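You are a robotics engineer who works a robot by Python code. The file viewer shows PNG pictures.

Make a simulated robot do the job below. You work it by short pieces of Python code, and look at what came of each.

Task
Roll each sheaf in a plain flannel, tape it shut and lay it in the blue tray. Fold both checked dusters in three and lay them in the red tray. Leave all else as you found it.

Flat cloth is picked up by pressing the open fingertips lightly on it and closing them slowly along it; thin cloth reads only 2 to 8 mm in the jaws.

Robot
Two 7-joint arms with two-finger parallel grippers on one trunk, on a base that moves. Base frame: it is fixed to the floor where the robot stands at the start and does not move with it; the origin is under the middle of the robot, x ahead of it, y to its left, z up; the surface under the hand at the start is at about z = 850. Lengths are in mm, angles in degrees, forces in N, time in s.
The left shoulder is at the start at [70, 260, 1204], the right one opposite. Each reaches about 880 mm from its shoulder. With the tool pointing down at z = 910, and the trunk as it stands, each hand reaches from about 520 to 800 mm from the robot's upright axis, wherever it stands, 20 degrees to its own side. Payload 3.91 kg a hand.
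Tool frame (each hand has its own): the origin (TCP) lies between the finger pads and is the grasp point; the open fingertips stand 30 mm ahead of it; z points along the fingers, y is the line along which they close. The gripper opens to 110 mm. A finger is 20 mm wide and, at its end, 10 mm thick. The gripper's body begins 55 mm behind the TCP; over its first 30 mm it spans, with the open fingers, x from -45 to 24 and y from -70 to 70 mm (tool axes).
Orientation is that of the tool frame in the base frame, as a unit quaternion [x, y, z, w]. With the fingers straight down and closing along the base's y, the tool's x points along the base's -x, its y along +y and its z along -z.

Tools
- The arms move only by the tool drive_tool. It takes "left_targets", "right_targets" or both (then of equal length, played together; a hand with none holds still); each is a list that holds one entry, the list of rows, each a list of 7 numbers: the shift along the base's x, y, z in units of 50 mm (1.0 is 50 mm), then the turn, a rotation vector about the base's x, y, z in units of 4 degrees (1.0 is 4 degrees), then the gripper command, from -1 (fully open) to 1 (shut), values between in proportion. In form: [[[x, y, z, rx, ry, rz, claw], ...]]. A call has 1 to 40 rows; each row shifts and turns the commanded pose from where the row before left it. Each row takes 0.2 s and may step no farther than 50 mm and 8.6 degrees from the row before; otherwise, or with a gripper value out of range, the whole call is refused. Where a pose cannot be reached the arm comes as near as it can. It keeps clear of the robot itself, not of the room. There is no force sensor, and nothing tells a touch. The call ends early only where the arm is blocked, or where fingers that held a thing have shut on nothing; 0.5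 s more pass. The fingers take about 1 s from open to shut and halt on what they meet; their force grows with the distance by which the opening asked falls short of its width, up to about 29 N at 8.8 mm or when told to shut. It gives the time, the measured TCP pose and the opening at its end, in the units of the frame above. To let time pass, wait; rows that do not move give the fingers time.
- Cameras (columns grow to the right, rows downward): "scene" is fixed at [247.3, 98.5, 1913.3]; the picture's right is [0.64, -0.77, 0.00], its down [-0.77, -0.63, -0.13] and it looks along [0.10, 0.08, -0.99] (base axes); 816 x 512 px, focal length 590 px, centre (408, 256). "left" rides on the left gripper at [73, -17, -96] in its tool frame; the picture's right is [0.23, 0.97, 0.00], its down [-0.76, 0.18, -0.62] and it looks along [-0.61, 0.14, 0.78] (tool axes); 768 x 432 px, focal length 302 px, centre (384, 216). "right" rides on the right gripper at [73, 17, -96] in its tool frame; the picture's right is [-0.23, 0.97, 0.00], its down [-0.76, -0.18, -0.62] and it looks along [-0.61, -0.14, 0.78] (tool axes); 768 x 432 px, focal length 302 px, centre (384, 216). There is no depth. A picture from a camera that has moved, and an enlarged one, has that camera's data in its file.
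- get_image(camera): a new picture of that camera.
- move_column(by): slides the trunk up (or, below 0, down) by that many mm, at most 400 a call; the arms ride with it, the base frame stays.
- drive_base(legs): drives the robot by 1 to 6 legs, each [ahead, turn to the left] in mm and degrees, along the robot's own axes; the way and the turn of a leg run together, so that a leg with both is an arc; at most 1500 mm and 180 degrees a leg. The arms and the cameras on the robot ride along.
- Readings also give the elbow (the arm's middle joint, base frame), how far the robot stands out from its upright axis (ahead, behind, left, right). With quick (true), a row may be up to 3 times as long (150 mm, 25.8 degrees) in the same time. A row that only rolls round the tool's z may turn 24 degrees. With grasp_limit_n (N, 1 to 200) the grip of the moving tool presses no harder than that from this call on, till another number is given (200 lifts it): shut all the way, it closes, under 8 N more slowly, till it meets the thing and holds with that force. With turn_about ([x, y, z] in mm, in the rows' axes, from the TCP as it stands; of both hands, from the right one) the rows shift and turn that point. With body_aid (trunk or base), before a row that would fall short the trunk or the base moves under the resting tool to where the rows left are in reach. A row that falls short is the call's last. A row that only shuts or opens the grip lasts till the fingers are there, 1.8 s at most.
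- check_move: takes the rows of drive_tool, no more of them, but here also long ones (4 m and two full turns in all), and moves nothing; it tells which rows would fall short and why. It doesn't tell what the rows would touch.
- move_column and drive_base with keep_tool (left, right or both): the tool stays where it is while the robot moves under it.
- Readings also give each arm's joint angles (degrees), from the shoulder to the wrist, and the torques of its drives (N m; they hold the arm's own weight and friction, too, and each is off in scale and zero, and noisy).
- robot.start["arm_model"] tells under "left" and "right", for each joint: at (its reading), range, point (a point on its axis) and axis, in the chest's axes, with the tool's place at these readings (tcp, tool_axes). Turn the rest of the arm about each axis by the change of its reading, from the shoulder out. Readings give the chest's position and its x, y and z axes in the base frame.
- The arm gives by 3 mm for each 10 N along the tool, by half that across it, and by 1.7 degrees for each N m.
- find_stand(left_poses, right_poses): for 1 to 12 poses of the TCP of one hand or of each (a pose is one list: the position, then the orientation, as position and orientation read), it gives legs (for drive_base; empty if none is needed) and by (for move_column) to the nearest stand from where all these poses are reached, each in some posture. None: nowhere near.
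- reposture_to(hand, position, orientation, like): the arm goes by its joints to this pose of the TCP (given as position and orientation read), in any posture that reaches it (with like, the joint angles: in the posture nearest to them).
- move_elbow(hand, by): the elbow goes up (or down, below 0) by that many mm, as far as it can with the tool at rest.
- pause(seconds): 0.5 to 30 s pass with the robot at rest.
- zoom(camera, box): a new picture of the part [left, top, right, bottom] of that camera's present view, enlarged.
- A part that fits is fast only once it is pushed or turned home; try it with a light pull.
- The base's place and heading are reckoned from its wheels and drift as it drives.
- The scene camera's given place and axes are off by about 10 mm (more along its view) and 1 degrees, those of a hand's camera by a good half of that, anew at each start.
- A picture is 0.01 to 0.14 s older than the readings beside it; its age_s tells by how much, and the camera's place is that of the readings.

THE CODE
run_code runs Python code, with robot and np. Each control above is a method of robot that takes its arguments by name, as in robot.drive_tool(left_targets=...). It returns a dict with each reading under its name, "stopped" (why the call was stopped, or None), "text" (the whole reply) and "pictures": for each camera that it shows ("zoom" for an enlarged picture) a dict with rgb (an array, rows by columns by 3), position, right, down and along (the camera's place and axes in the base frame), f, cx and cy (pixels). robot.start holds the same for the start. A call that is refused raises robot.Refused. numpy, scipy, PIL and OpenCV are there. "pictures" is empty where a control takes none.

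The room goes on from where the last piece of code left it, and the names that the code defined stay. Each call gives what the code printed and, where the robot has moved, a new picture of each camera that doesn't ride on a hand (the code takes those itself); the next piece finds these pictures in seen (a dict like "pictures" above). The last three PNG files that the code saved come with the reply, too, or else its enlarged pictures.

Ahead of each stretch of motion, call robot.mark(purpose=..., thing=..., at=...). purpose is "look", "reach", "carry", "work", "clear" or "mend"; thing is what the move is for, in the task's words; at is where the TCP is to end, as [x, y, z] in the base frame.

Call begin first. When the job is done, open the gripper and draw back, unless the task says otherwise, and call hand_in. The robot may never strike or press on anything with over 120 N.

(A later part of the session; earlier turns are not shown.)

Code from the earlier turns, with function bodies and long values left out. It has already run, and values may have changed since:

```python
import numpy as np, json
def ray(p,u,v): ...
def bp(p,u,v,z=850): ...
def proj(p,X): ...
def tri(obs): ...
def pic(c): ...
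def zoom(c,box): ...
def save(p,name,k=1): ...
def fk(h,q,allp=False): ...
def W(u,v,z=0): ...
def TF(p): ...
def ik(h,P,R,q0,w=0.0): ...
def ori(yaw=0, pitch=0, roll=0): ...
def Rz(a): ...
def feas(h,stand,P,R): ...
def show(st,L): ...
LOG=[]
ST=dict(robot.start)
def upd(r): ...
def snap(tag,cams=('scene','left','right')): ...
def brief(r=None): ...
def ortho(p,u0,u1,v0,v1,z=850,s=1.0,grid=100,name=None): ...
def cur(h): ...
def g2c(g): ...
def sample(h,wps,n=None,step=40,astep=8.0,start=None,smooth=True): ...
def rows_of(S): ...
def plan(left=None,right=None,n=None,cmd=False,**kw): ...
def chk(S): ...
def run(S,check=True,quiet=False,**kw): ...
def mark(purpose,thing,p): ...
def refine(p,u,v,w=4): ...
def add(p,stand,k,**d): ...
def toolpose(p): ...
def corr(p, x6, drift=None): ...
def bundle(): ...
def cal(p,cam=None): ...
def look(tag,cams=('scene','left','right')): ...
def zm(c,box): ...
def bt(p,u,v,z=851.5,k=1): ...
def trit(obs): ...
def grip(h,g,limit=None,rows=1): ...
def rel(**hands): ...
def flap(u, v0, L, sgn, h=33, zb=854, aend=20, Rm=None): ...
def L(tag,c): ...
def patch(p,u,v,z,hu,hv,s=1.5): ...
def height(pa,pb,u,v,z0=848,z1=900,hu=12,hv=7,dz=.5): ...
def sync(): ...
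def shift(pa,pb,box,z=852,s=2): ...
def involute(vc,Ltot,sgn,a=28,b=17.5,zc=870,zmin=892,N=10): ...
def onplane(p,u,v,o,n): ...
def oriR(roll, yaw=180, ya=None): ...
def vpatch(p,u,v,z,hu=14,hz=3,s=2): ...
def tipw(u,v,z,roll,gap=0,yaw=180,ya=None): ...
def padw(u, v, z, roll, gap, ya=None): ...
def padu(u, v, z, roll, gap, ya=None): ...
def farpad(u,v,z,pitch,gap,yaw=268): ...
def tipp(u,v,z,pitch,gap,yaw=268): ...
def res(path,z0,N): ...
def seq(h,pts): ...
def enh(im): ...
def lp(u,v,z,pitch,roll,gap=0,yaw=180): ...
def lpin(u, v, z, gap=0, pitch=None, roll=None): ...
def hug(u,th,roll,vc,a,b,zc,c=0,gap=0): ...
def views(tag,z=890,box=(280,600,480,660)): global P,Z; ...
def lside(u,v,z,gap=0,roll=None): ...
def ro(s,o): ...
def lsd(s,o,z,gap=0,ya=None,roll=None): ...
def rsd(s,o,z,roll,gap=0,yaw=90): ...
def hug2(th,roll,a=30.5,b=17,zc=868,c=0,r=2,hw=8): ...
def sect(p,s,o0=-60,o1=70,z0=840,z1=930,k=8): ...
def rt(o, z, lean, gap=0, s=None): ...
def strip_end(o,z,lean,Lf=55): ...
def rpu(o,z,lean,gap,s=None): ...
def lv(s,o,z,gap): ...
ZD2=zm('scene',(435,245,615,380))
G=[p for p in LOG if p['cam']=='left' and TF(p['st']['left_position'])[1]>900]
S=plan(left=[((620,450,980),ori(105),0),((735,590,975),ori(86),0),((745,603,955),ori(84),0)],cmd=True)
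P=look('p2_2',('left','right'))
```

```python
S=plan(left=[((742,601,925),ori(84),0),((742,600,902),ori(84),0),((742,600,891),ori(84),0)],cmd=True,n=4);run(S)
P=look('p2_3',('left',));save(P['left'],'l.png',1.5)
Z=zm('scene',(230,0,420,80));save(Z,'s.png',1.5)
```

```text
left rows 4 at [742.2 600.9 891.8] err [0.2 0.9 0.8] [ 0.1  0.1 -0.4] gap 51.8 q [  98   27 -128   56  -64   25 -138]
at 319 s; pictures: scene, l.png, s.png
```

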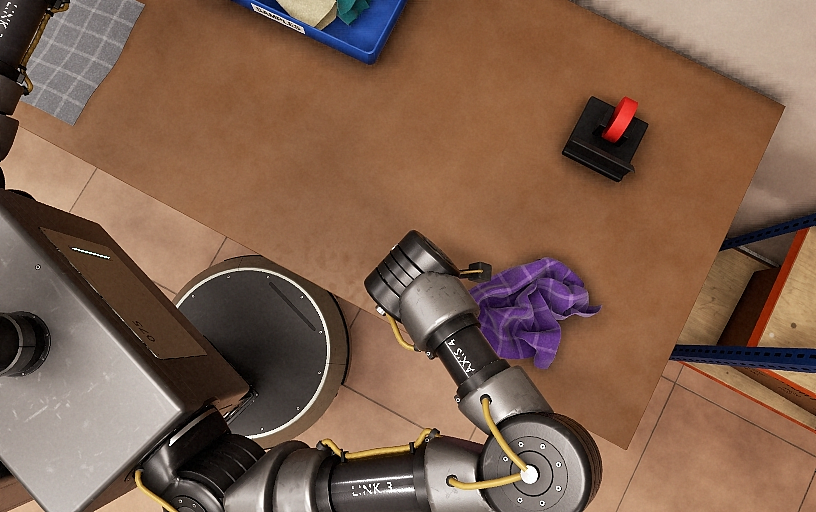

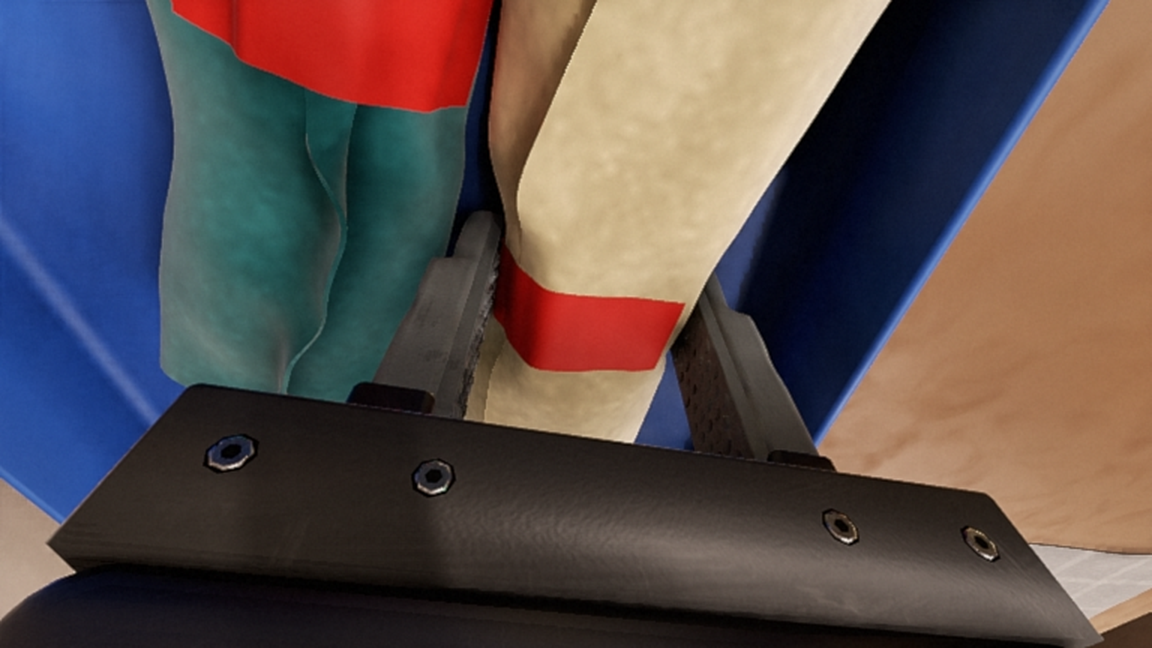

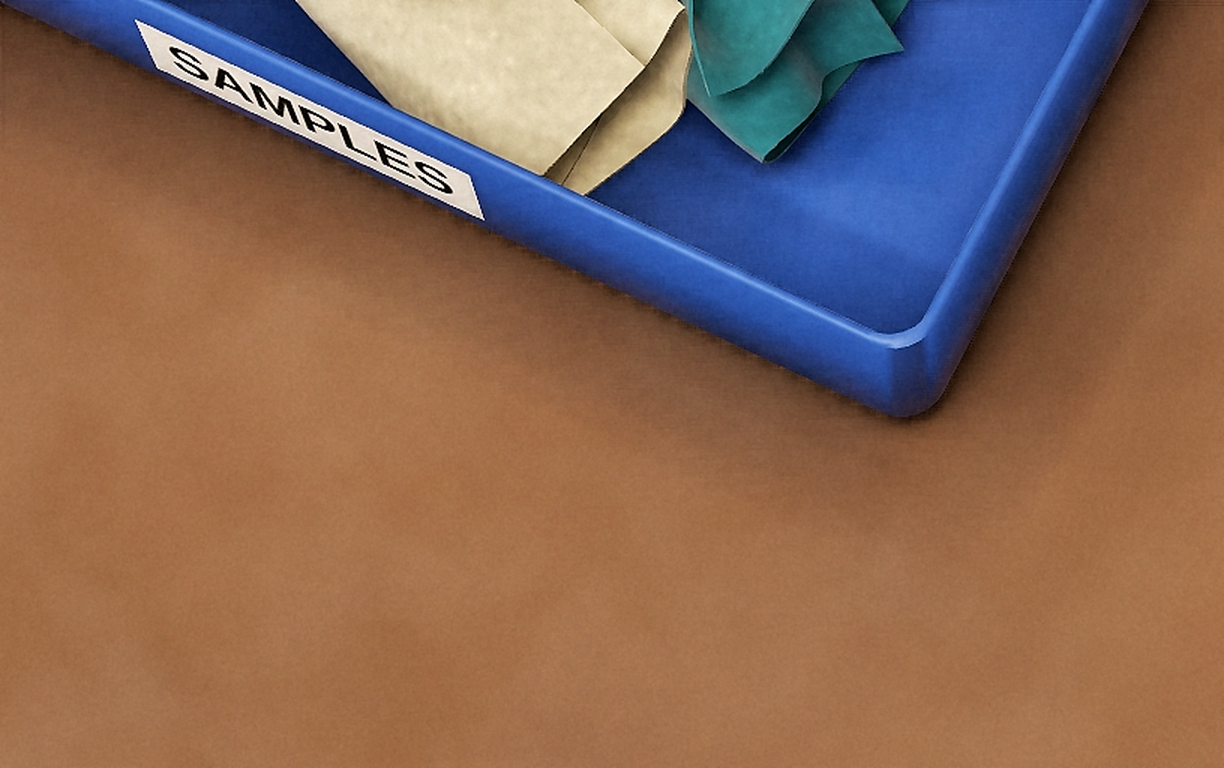

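```python
mark('clear','cream parcel',(640,430,1040))
grip('left',66,200)
S=plan(left=[((742,600,935),ori(84),66),((725,555,1000),ori(90),60),((650,430,1045),ori(105),50)],cmd=True);print(chk(S));run(S)
P=look('p2_4',('left',));save(P['left'],'l.png',1.6)
Z=zm('scene',(230,0,420,80));save(Z,'s.png',1.2)
```

```text
gap [65.8] None
every row is in reach
left rows 7 at [ 650.1  430.  1045.3] err [0.1 0.  0.3] [ 0.1  0.1 -0. ] gap 49.9 q [ 115   16 -120   78  -74   29  -89]
at 322 s; pictures: scene, l.png, s.png
```

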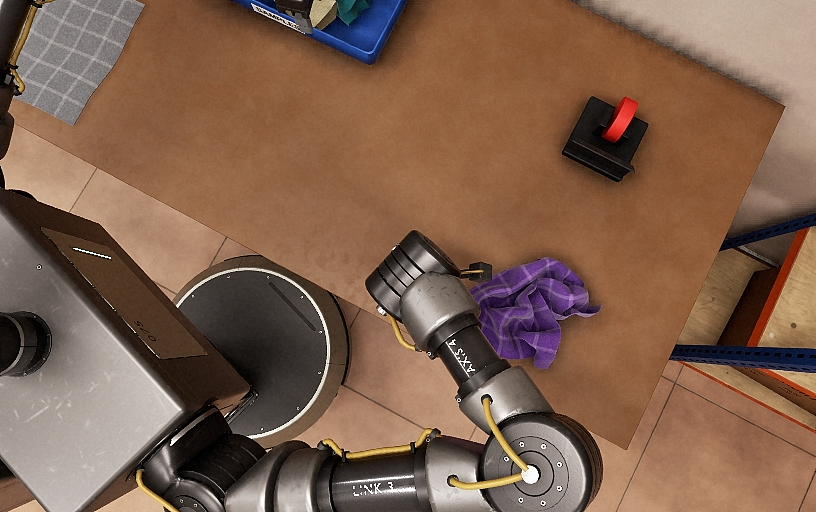

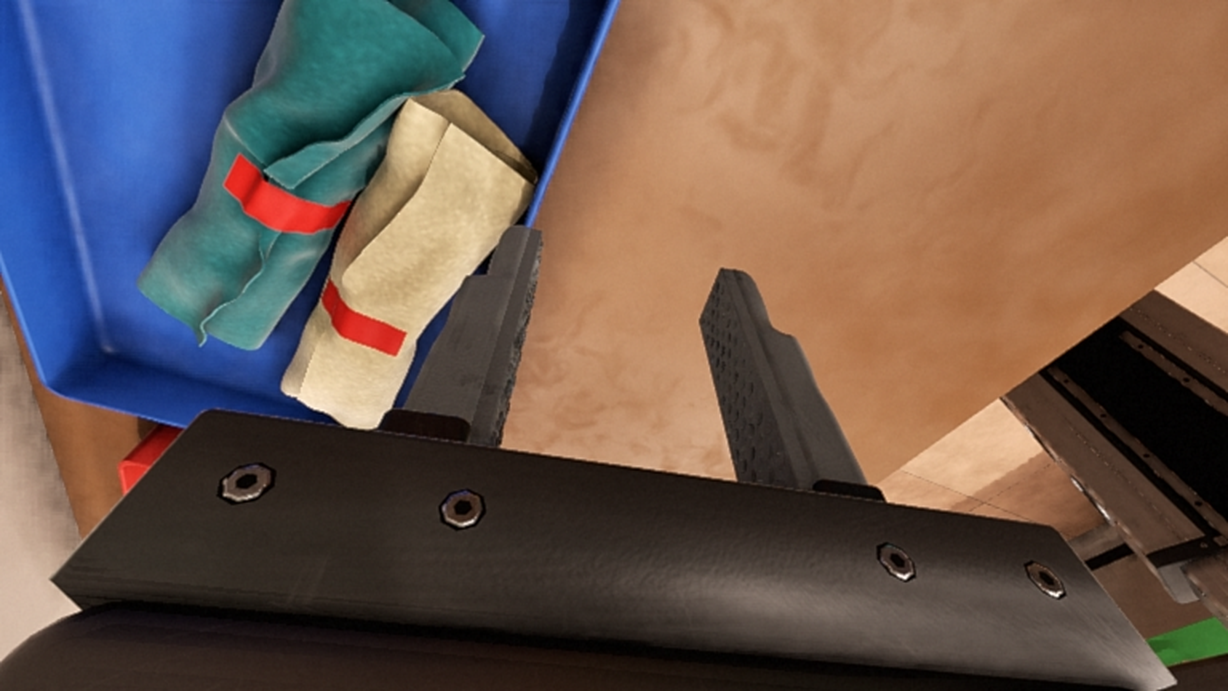

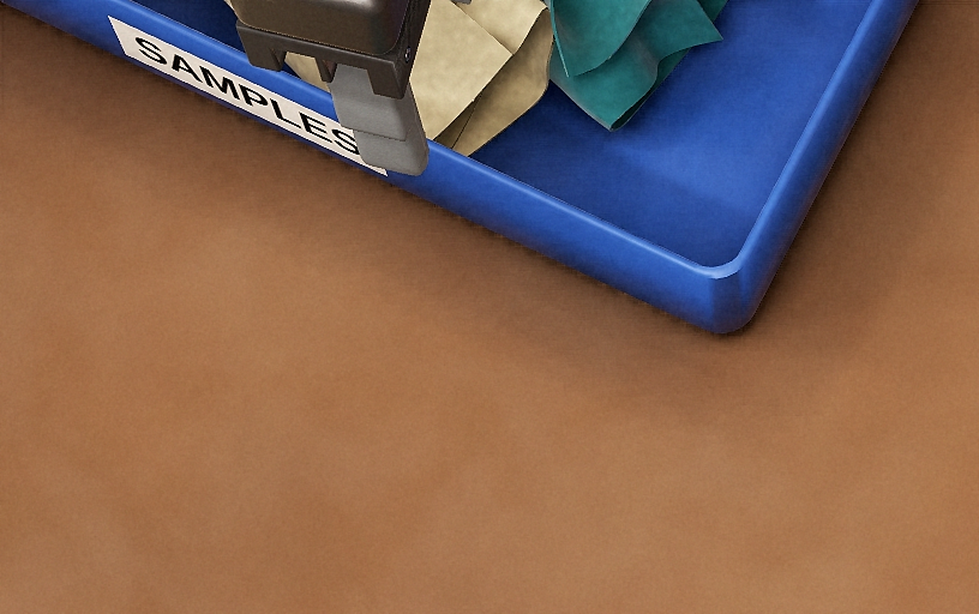

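```python
mark('reach','purple checked duster, two corners',(335,-105,900))
r=upd(robot.drive_base(legs=[[0,-30]]));sync();brief()
S=plan(left=[((420,30,1000),ori(108),50),((334,-18,945),ori(120),56)],right=[((240,-150,1000),ori(80),45),((335,-200,960),ori(53),50)],cmd=True)
print(len(S['left']),chk(S));run(S)
P=look('d1_0',('left','right'));save(P['left'],'l.png',1.6);save(P['right'],'r.png',1.6)
```

```text
t 324.1 stopped None base [-74.2, 405.7, -35.0] chest 1201.9
  left uvz [ 575.1  112.4 1045.2] gap 49.9 q [ 115   17 -120   77  -74   29  -90]
  right uvz [ 121.7  -55.9 1010.3] gap 41.0 q [ 120   36 -116  131  -69   13   26]
9 every row is in reach
left rows 8 at [334.  -17.6 944.3] err [-0.   0.4 -0.7] [-0.3  0.2  0.1] gap 56.9 q [ 102  -13 -112   68  -71   20  -21]
right rows 8 at [ 335.6 -199.1  960.5] err [0.6 0.9 0.5] [ 0.2 -0.2  0. ] gap 50.2 q [ 102    7 -123   51  -72   29   36]
at 326 s; pictures: scene, l.png, r.png
```

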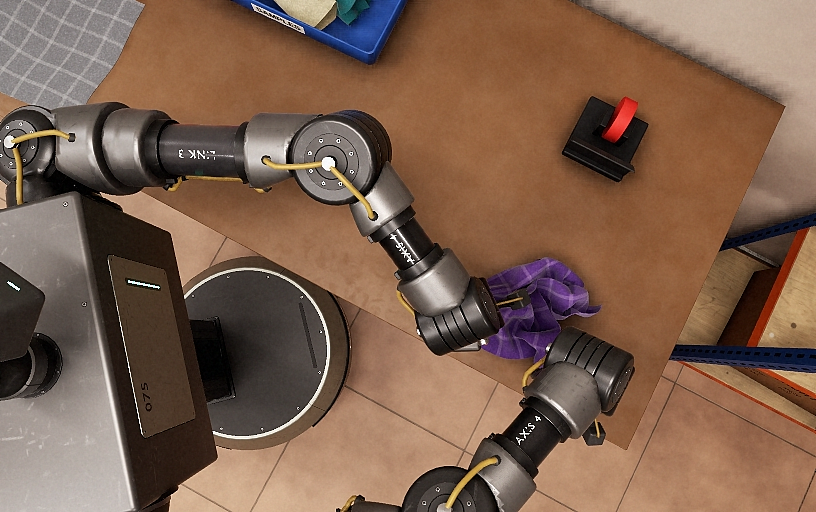

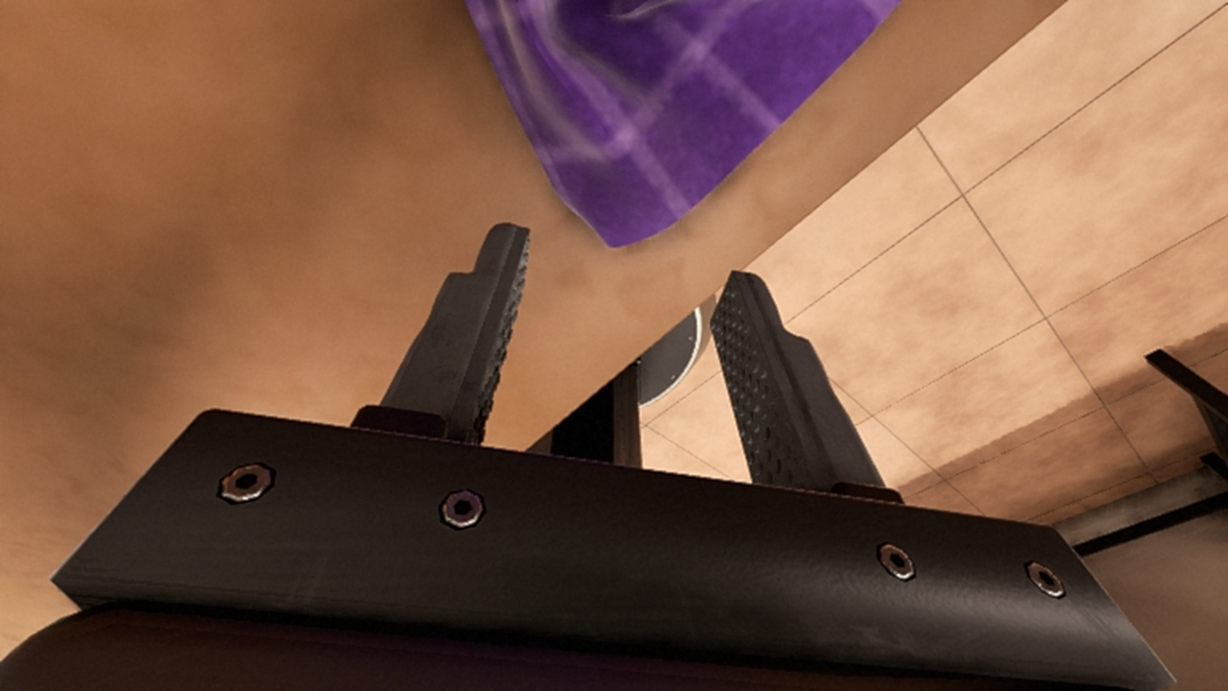

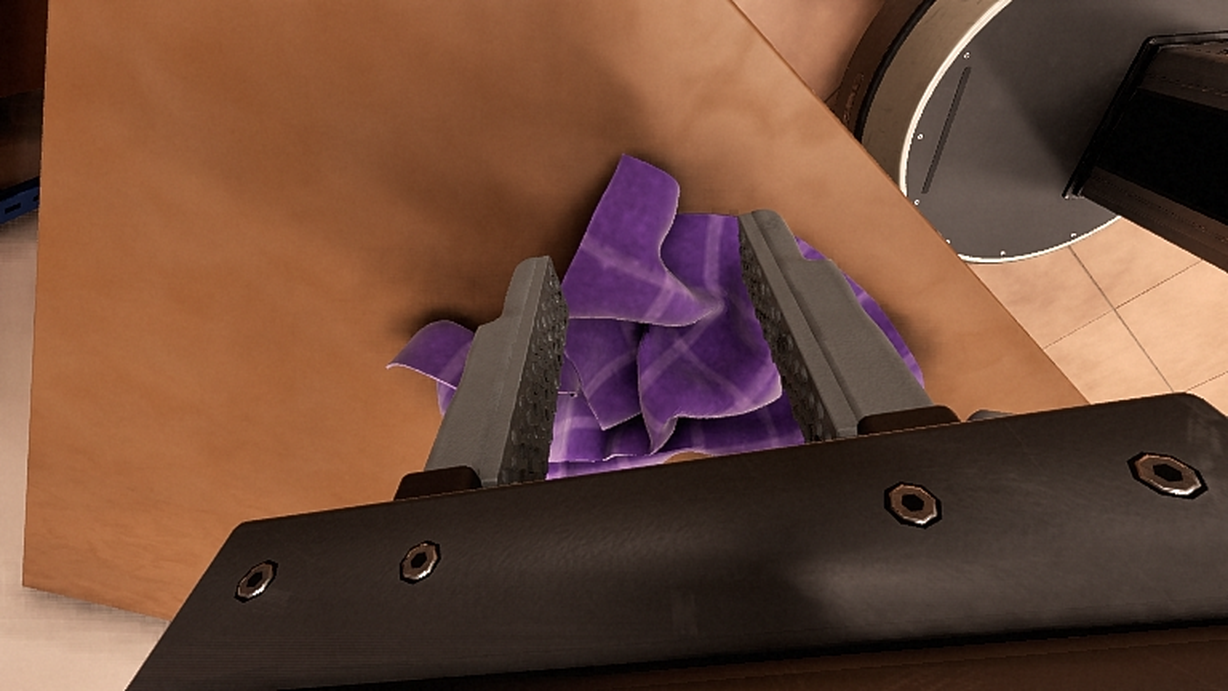

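```python
zl=zm('left',(300,40,500,200));zr=zm('right',(320,70,480,230))
A=np.hstack([ortho(p,290,390,-70,30,z=856,s=6,grid=10) for p in(ZD2,zl)])
B=np.hstack([ortho(p,290,390,-240,-140,z=865,s=6,grid=10) for p in(ZD2,zr)])
save(np.vstack([A,B]),'o.png');print(TF(zl['position']),TF(zr['position']))
save(np.vstack([zl['rgb'],zr['rgb']]),'o2.png',1.3)
```

```text
[ 387.47  -69.64 1038.4 ] [ 287.56 -251.21 1051.78]
at 326 s; pictures: o.png, o2.png
```

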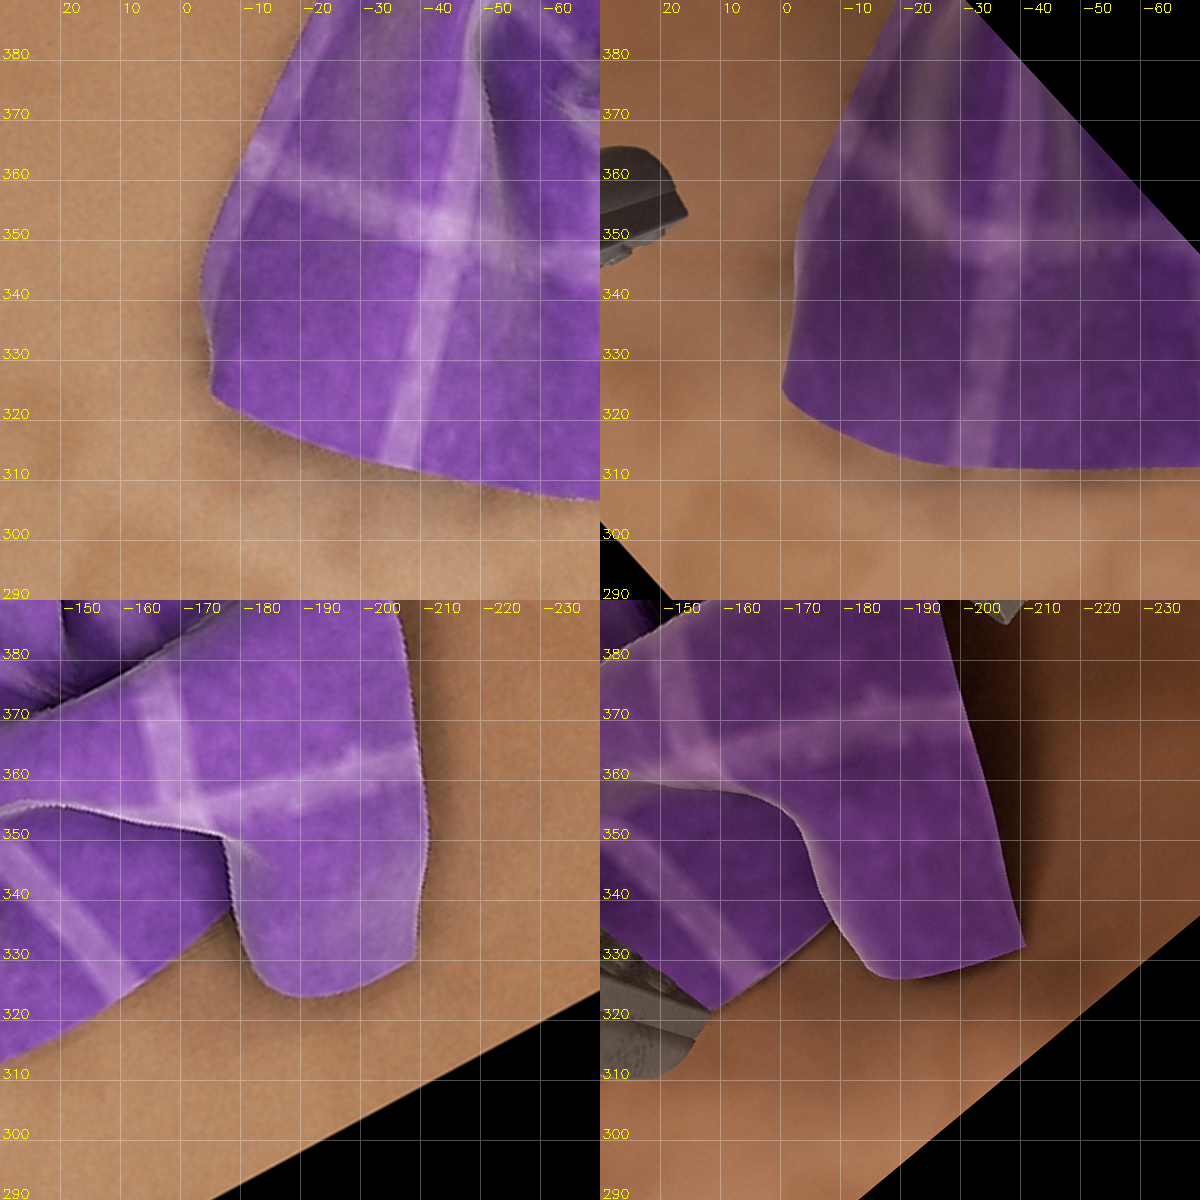

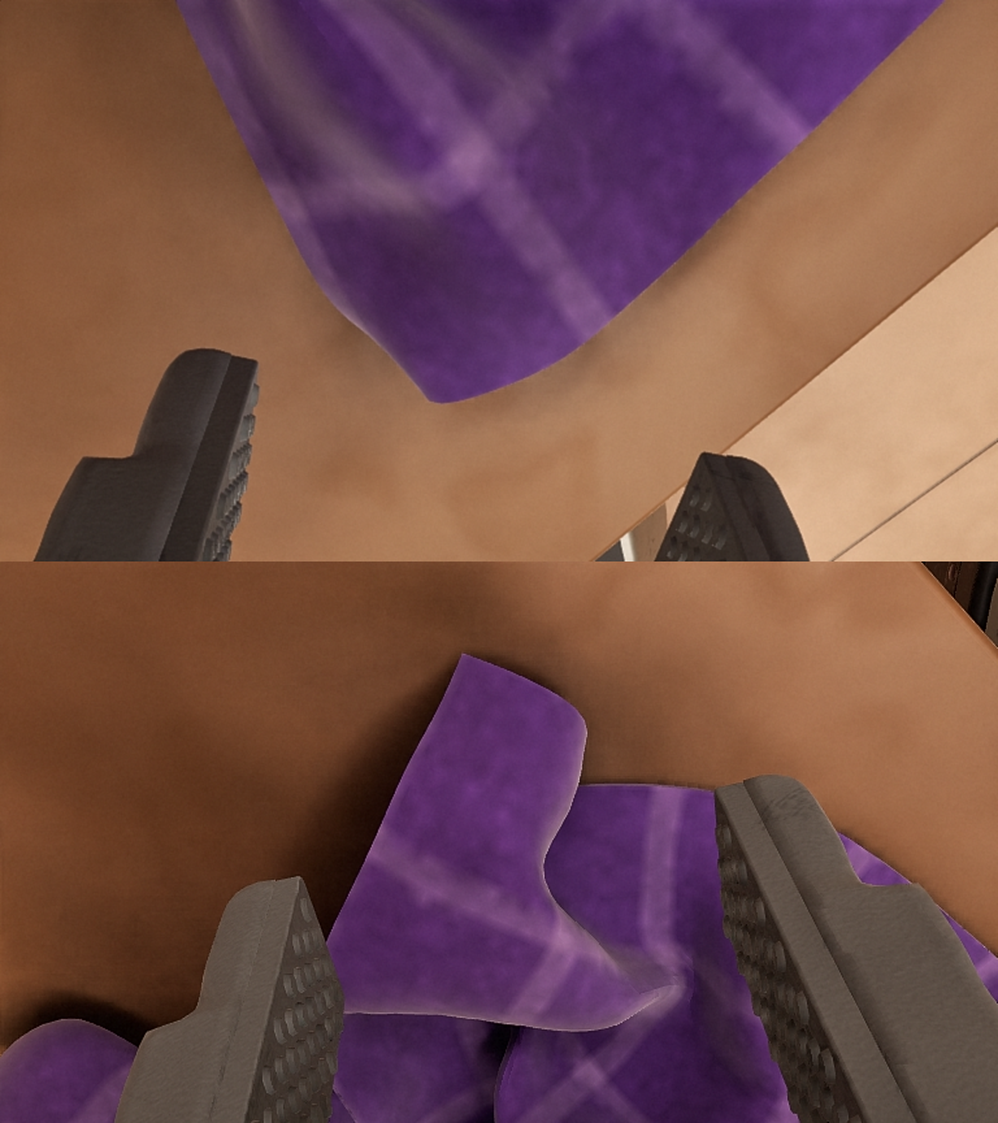

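```python
S=plan(left=[((335,-16.5,895),ori(120),58),((335,-16.5,881.3),ori(120),58)],right=[((341,-200,900),ori(53),46),((341,-200,881.3),ori(53),46)],cmd=True,n=4)
print(chk(S));run(S)
P=look('d1_1',('left','right'));save(np.vstack([zm('left',(280,60,520,260))['rgb'],zm('right',(280,60,520,260))['rgb']]),'o.png',1.2)
r=rel(left=[(0,0,0,g) for g in(50,42,34,26,18,10,0)],right=[(0,0,0,g) for g in(40,34,28,22,15,8,0)])
P=look('d1_2',('left','right'));save(np.vstack([zm('left',(280,60,520,260))['rgb'],zm('right',(280,60,520,260))['rgb']]),'o2.png',1.2);brief()
```

```text
every row is in reach
left rows 4 at [335.3 -16.4 882.3] err [0.3 0.1 1. ] [-0.4  0.  -0. ] gap 56.9 q [  96  -14 -115   66  -67   16  -22]
right rows 4 at [ 341.9 -198.8  881.4] err [0.9 1.2 0.1] [ 0.2 -0.3  0.1] gap 47.0 q [  94    4 -124   45  -67   26   36]
left [335.1 -16.6 882.4] gap 3.4 tq [15.88, 0.63, 5.65, -2.5, -0.04, -0.3, -0.14]
right [ 342.  -199.   881.5] gap 2.4 tq [27.17, 0.84, 4.08, -3.39, 0.0, -0.01, -0.09]
t 340.3 stopped None base [-74.2, 405.7, -35.0] chest 1201.7
  left uvz [335.1 -16.6 882.4] gap 3.4 q [  96  -14 -116   65  -67   16  -22]
  right uvz [ 342.  -199.   881.5] gap 2.4 q [  94    4 -125   44  -67   27   35]
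at 340 s; pictures: scene, o.png, o2.png
```

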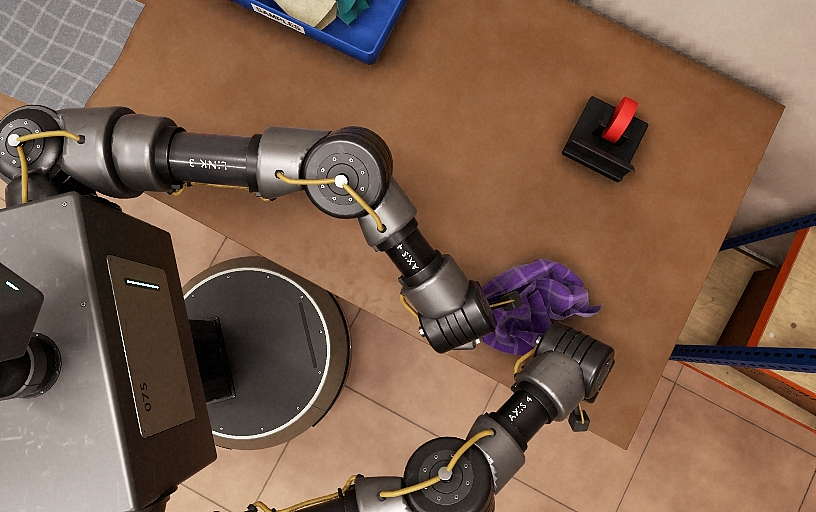

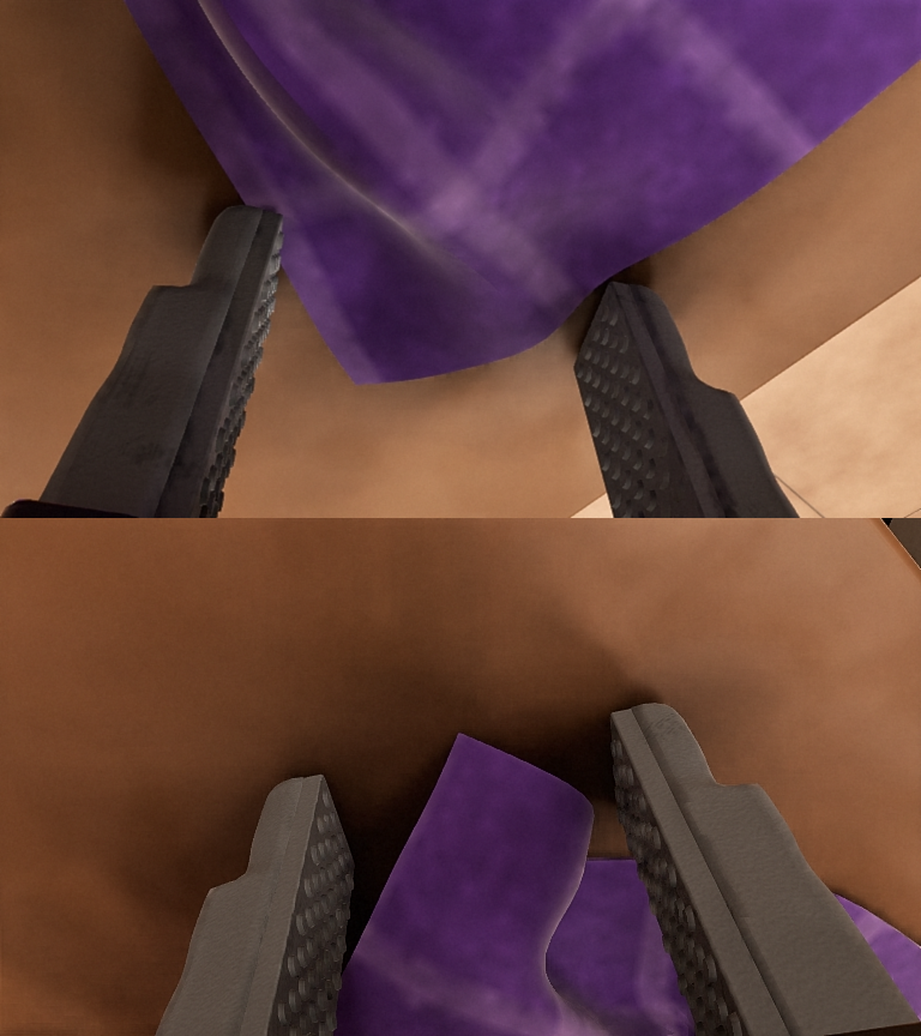

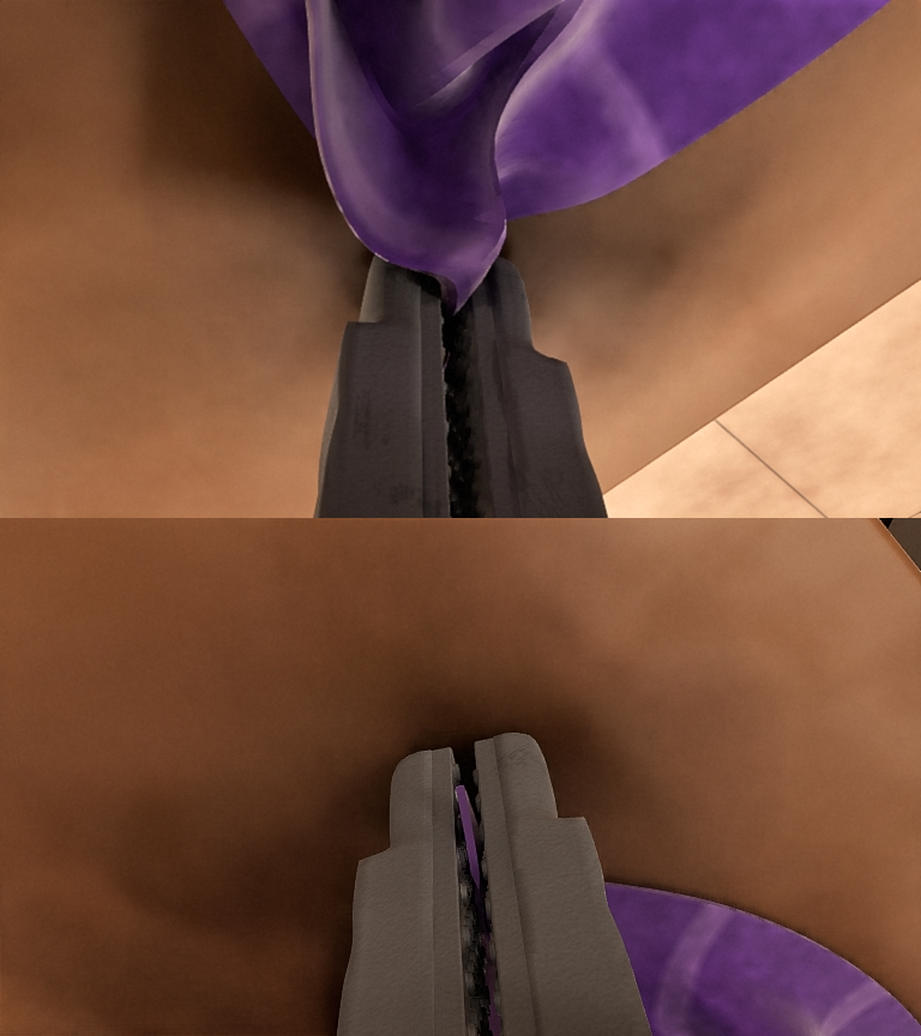

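```python
def stand():
    x,y,h=ST['robot x, y, heading'];p=TF([x,y,0]);return (p[0],p[1],h-11.5,ST['chest position'][2])
print(stand())
for zc in(1203,1290):
    Ls=[]
    for u,z in[(340,1250),(400,1250),(450,1140),(620,960),(500,885),(400,880)]:
        Ls+=[(f'{u},{z}','left',(u,416+113,z),ori(135)),(f'{u},{z}','right',(u,416-113,z),ori(45))]
    show((7,416,0,zc),Ls)
```

```text
(np.float64(8.173157910191327), np.float64(412.34855339842665), -46.5, 1201.7)
stand (7, 416, 0, 1203)
  340,1250         l  14 [147  21 -94 122 -70  53 -26] [ 276  783 1508]
  340,1250         r  12 [146  21 -92 122 -72  53 154] [ 283   49 1504]
  400,1250         l  13 [ 147   18 -105  112  -71   52  -39] [ 284  761 1510]
  400,1250         r  10 [ 146   18 -103  111  -74   51  140] [ 289   70 1506]
  450,1140         l  15 [ 132   17 -108  113  -69   35  -38] [ 358  758 1445]
  450,1140         r  13 [ 131   17 -106  113  -71   34  141] [ 363   73 1439]
  620,960          l  12 [ 103    6 -115   70  -72   21  -71] [ 449  691 1278]
  620,960          r  11 [ 103    7 -114   69  -73   20  108] [ 449  141 1275]
  500,885          l  15 [  96   15 -112  102  -69    2  -49] [ 449  743 1233]
  500,885          r  13 [  95   15 -109  101  -71    1  131] [ 449   86 1225]
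  400,880          l  15 [  96   14 -112  123  -69   -6  -28] [ 450  741 1232]
  400,880          r  13 [  95   15 -111  123  -71   -6  152] [ 450   89 1225]
stand (7, 416, 0, 1290)
  340,1250         l  11 [136  20 -94 133 -66  39 -15] [ 330  779 1554]
  340,1250         r   7 [137  20 -94 133 -65  39 165] [ 329   53 1555]
  400,1250         l  16 [ 136   19 -103  122  -68   38  -29] [ 337  770 1550]
  400,1250         r  14 [ 135   19 -101  122  -70   38  151] [ 342   60 1544]
  450,1140         l  16 [ 121   17 -109  118  -68   22  -35] [ 400  757 1471]
  450,1140         r  14 [ 119   17 -107  118  -70   21  145] [ 404   73 1464]
  620,960          l  13 [  92    6 -112   64  -71   11  -76] [ 456  688 1293]
  620,960          r  11 [  91    6 -110   63  -73   10  103] [ 456  143 1289]
  500,885          l  15 [  83   14 -110   93  -69   -7  -56] [ 447  740 1238]
  500,885          r  13 [  82   14 -107   93  -71   -8  123] [ 446   90 1230]
  400,880          l  14 [  83   14 -113  114  -70  -17  -37] [ 446  743 1230]
  400,880          r  12 [  81   15 -110  114  -72  -17  143] [ 443   86 1220]
at 340 s; pictures: none, as the robot has not moved
```

```python
def pair(cu,cv,z,half,hd,yl=135,yr=45,pl=0):
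    "both hands abreast about (cu,cv), the line between them square to heading hd"
    n=np.array([-np.sin(np.radians(hd)),np.cos(np.radians(hd))])
    return ((np.r_[np.array([cu,cv])+half*n,z],Rz(hd)@ori(yl,pl),0),(np.r_[np.array([cu,cv])-half*n,z],Rz(hd)@ori(yr,pl),0))
W_=[pair(345,-100,930,96,-2,125,50),pair(355,-50,1040,104,-16,132,46),pair(330,50,1170,108,-34),pair(265,142,1262,108,-46.5)]
mark('work','purple checked duster, lifted to spread',(265,142,1262))
S=plan(left=[w[0] for w in W_],right=[w[1] for w in W_],cmd=True);print(len(S['left']),chk(S));run(S)
P=look('d1_3',('left','right'));save(P['left'],'l.png',1.4);save(P['right'],'r.png',1.4)
```

```text
14 every row is in reach
left rows 13 at [ 341.1  216.9 1262.9] err [-2.3  0.5  0.9] [-0.8  0.6 -0.5] gap 3.4 q [ 149   18 -102  113  -71   54  -36]
right rows 13 at [ 187.5   72.2 1263.5] err [0.8 4.5 1.5] [-0.1 -0.5  0.2] gap 2.4 q [ 149   18 -101  113  -72   54  144]
at 344 s; pictures: scene, l.png, r.png
```

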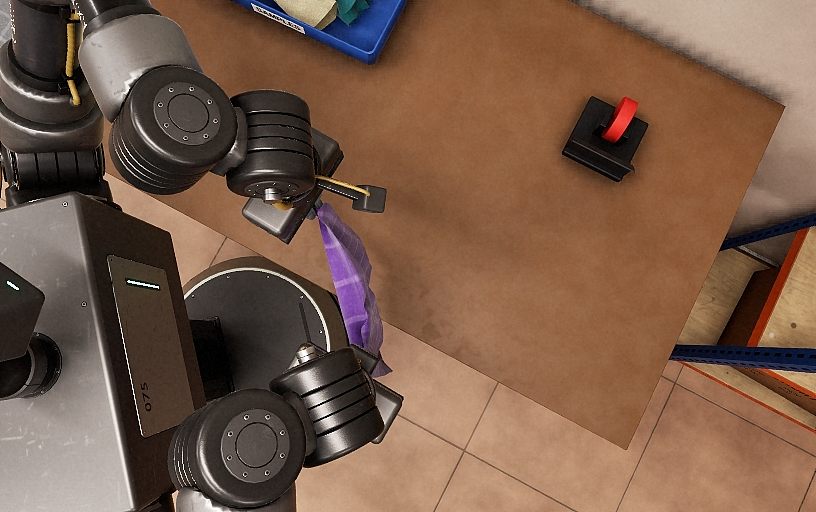

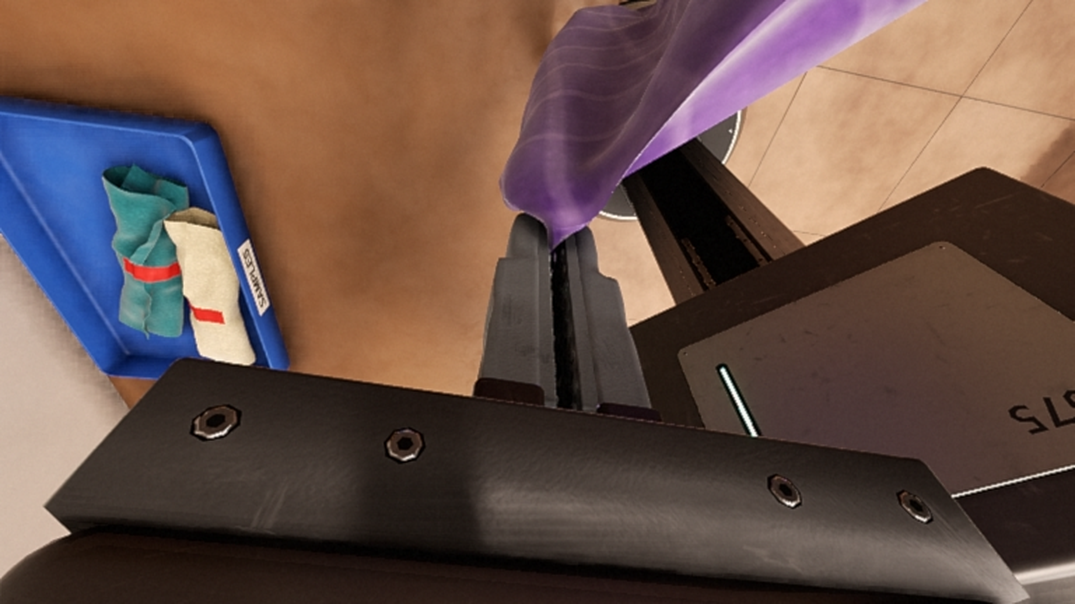

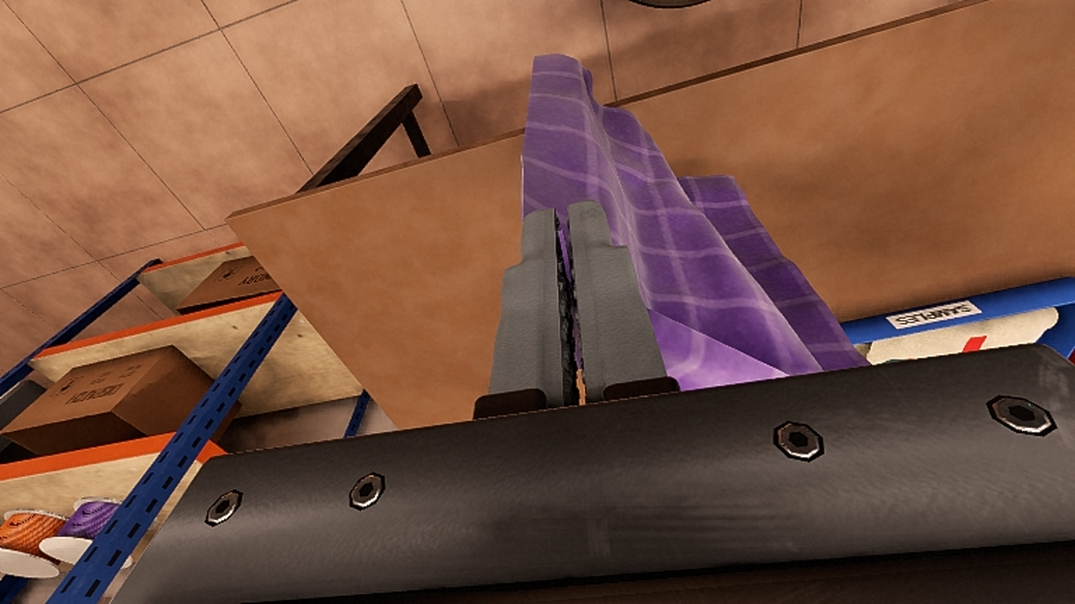

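```python
Z=zm('scene',(290,180,430,400));save(Z,'s.png',1.6)
save(zm('right',(330,10,660,300)),'r.png',1.6);save(zm('left',(330,0,700,220)),'l.png',1.6)
for h in('left','right'):print(ST[h+'_joint torques'])
print(ST['chest position'],stand())
```

```text
[10.08, 2.42, 2.7, -4.42, -1.93, 0.5, -0.09]
[12.25, 4.07, 2.47, -4.07, -2.22, 0.32, 0.07]
[-74.1, 408.4, 1201.7] (np.float64(8.095102233170977), np.float64(412.46648266233046), -46.5, 1201.7)
at 348 s; pictures: s.png, r.png, l.png
```

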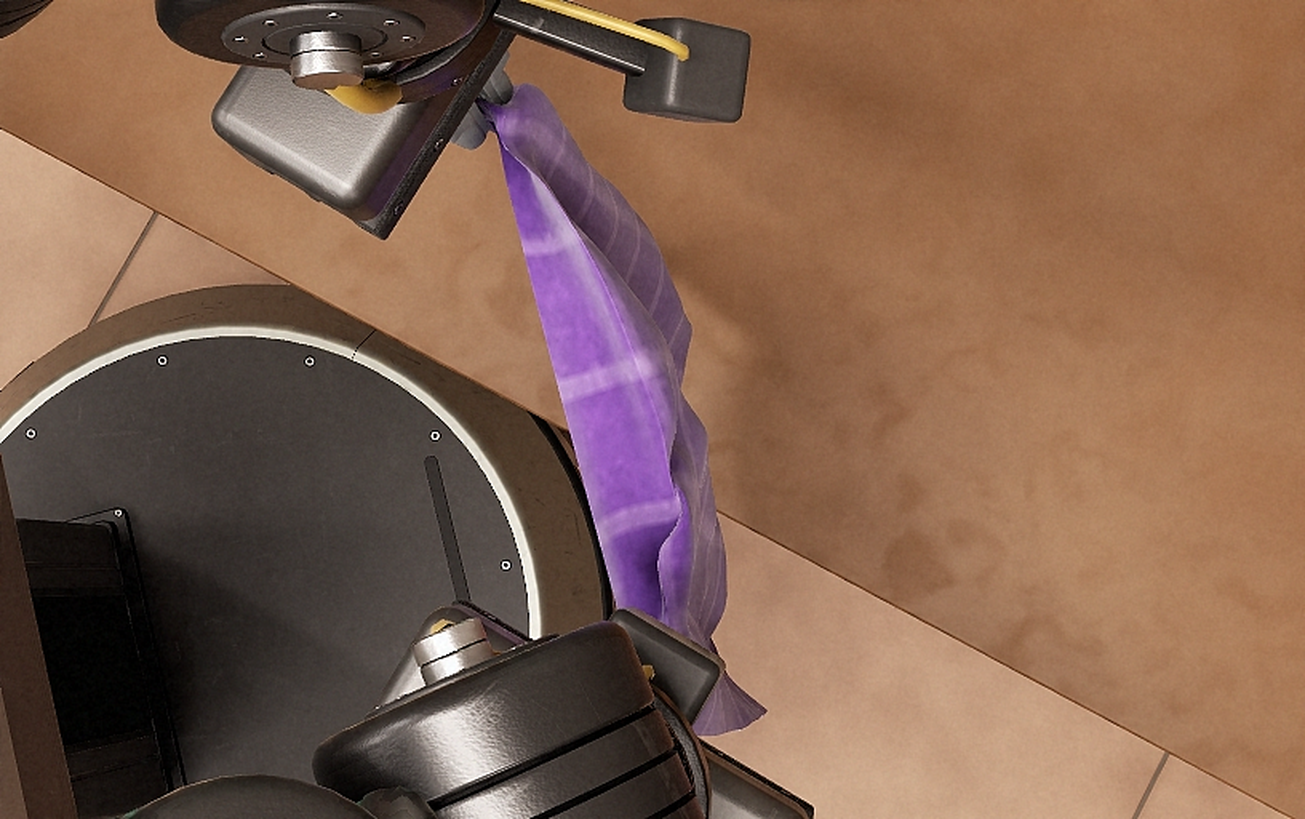

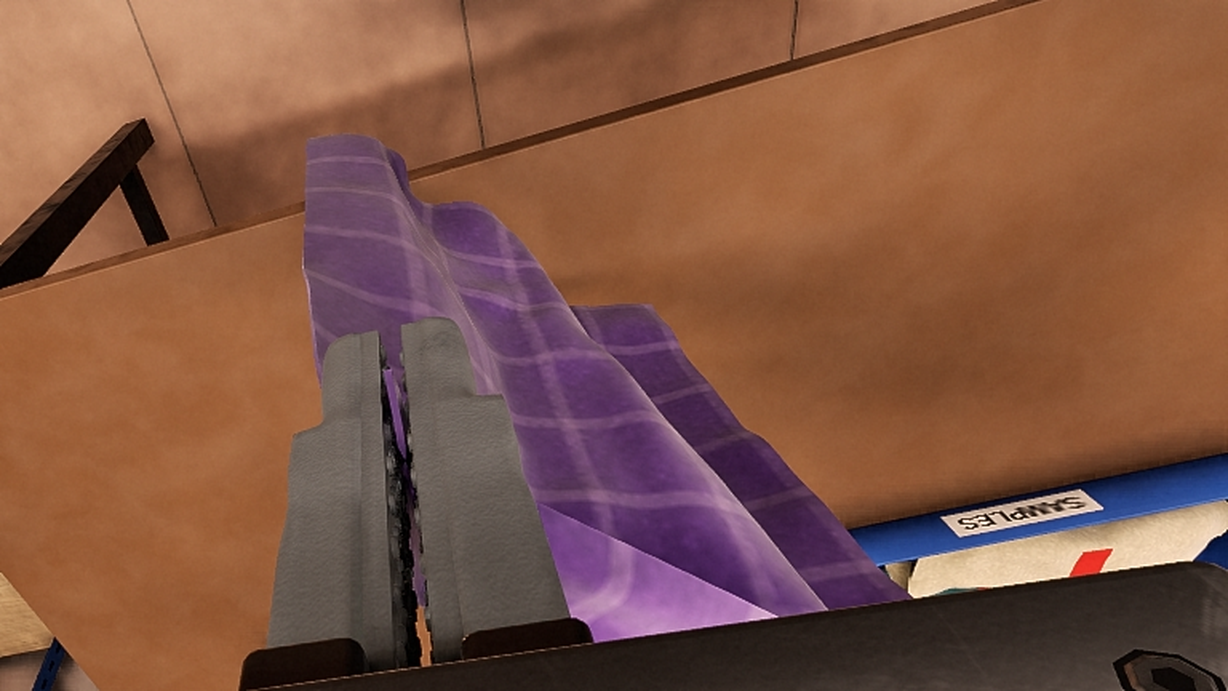

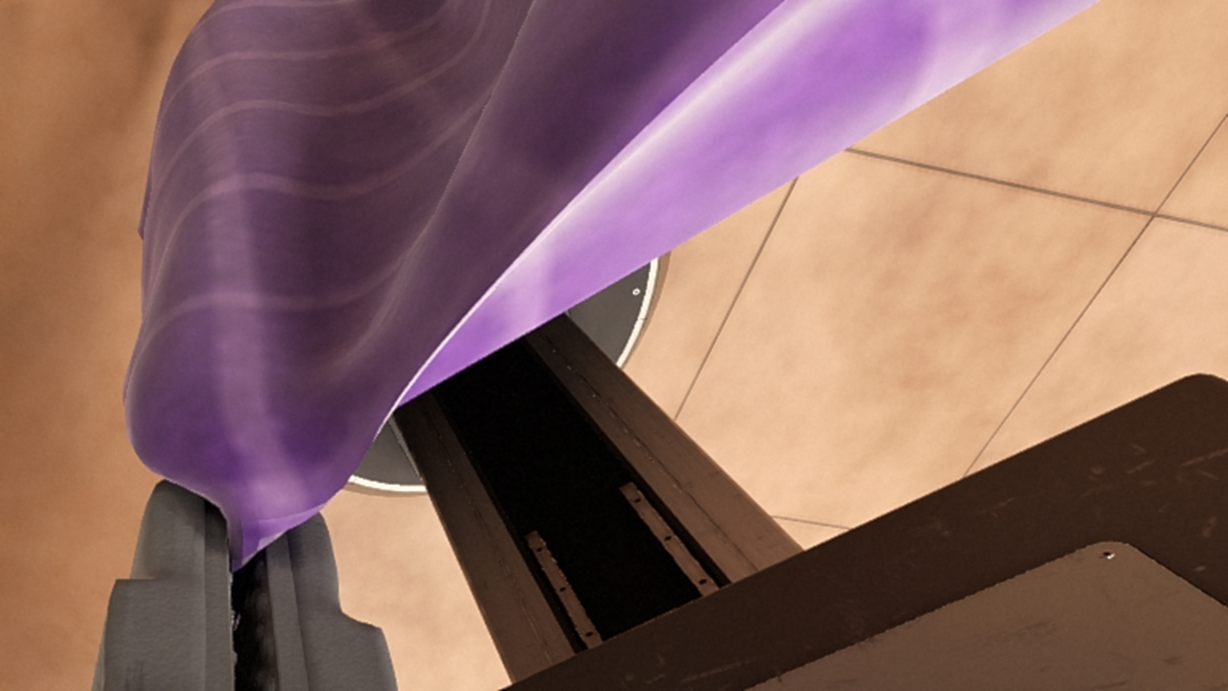

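```python
print(stand())
```

```text
(np.float64(8.095102233170977), np.float64(412.46648266233046), -46.5, 1201.7)
at 348 s; pictures: none, as the robot has not moved
```

```python
brief()
P=look('c0')
for c in P: save(P[c],f'{c}.png',1.5) if c=='scene' else save(P[c],f'{c}.png',1)
```

```text
t 343.4 stopped None base [-74.3, 405.8, -35.0] chest 1201.7
  left uvz [ 341.1  216.9 1262.9] gap 3.4 q [ 149   18 -102  113  -71   54  -36]
  right uvz [ 187.5   72.2 1263.5] gap 2.4 q [ 149   18 -101  113  -72   54  144]
at 348 s; pictures: scene.png, left.png, right.png
```

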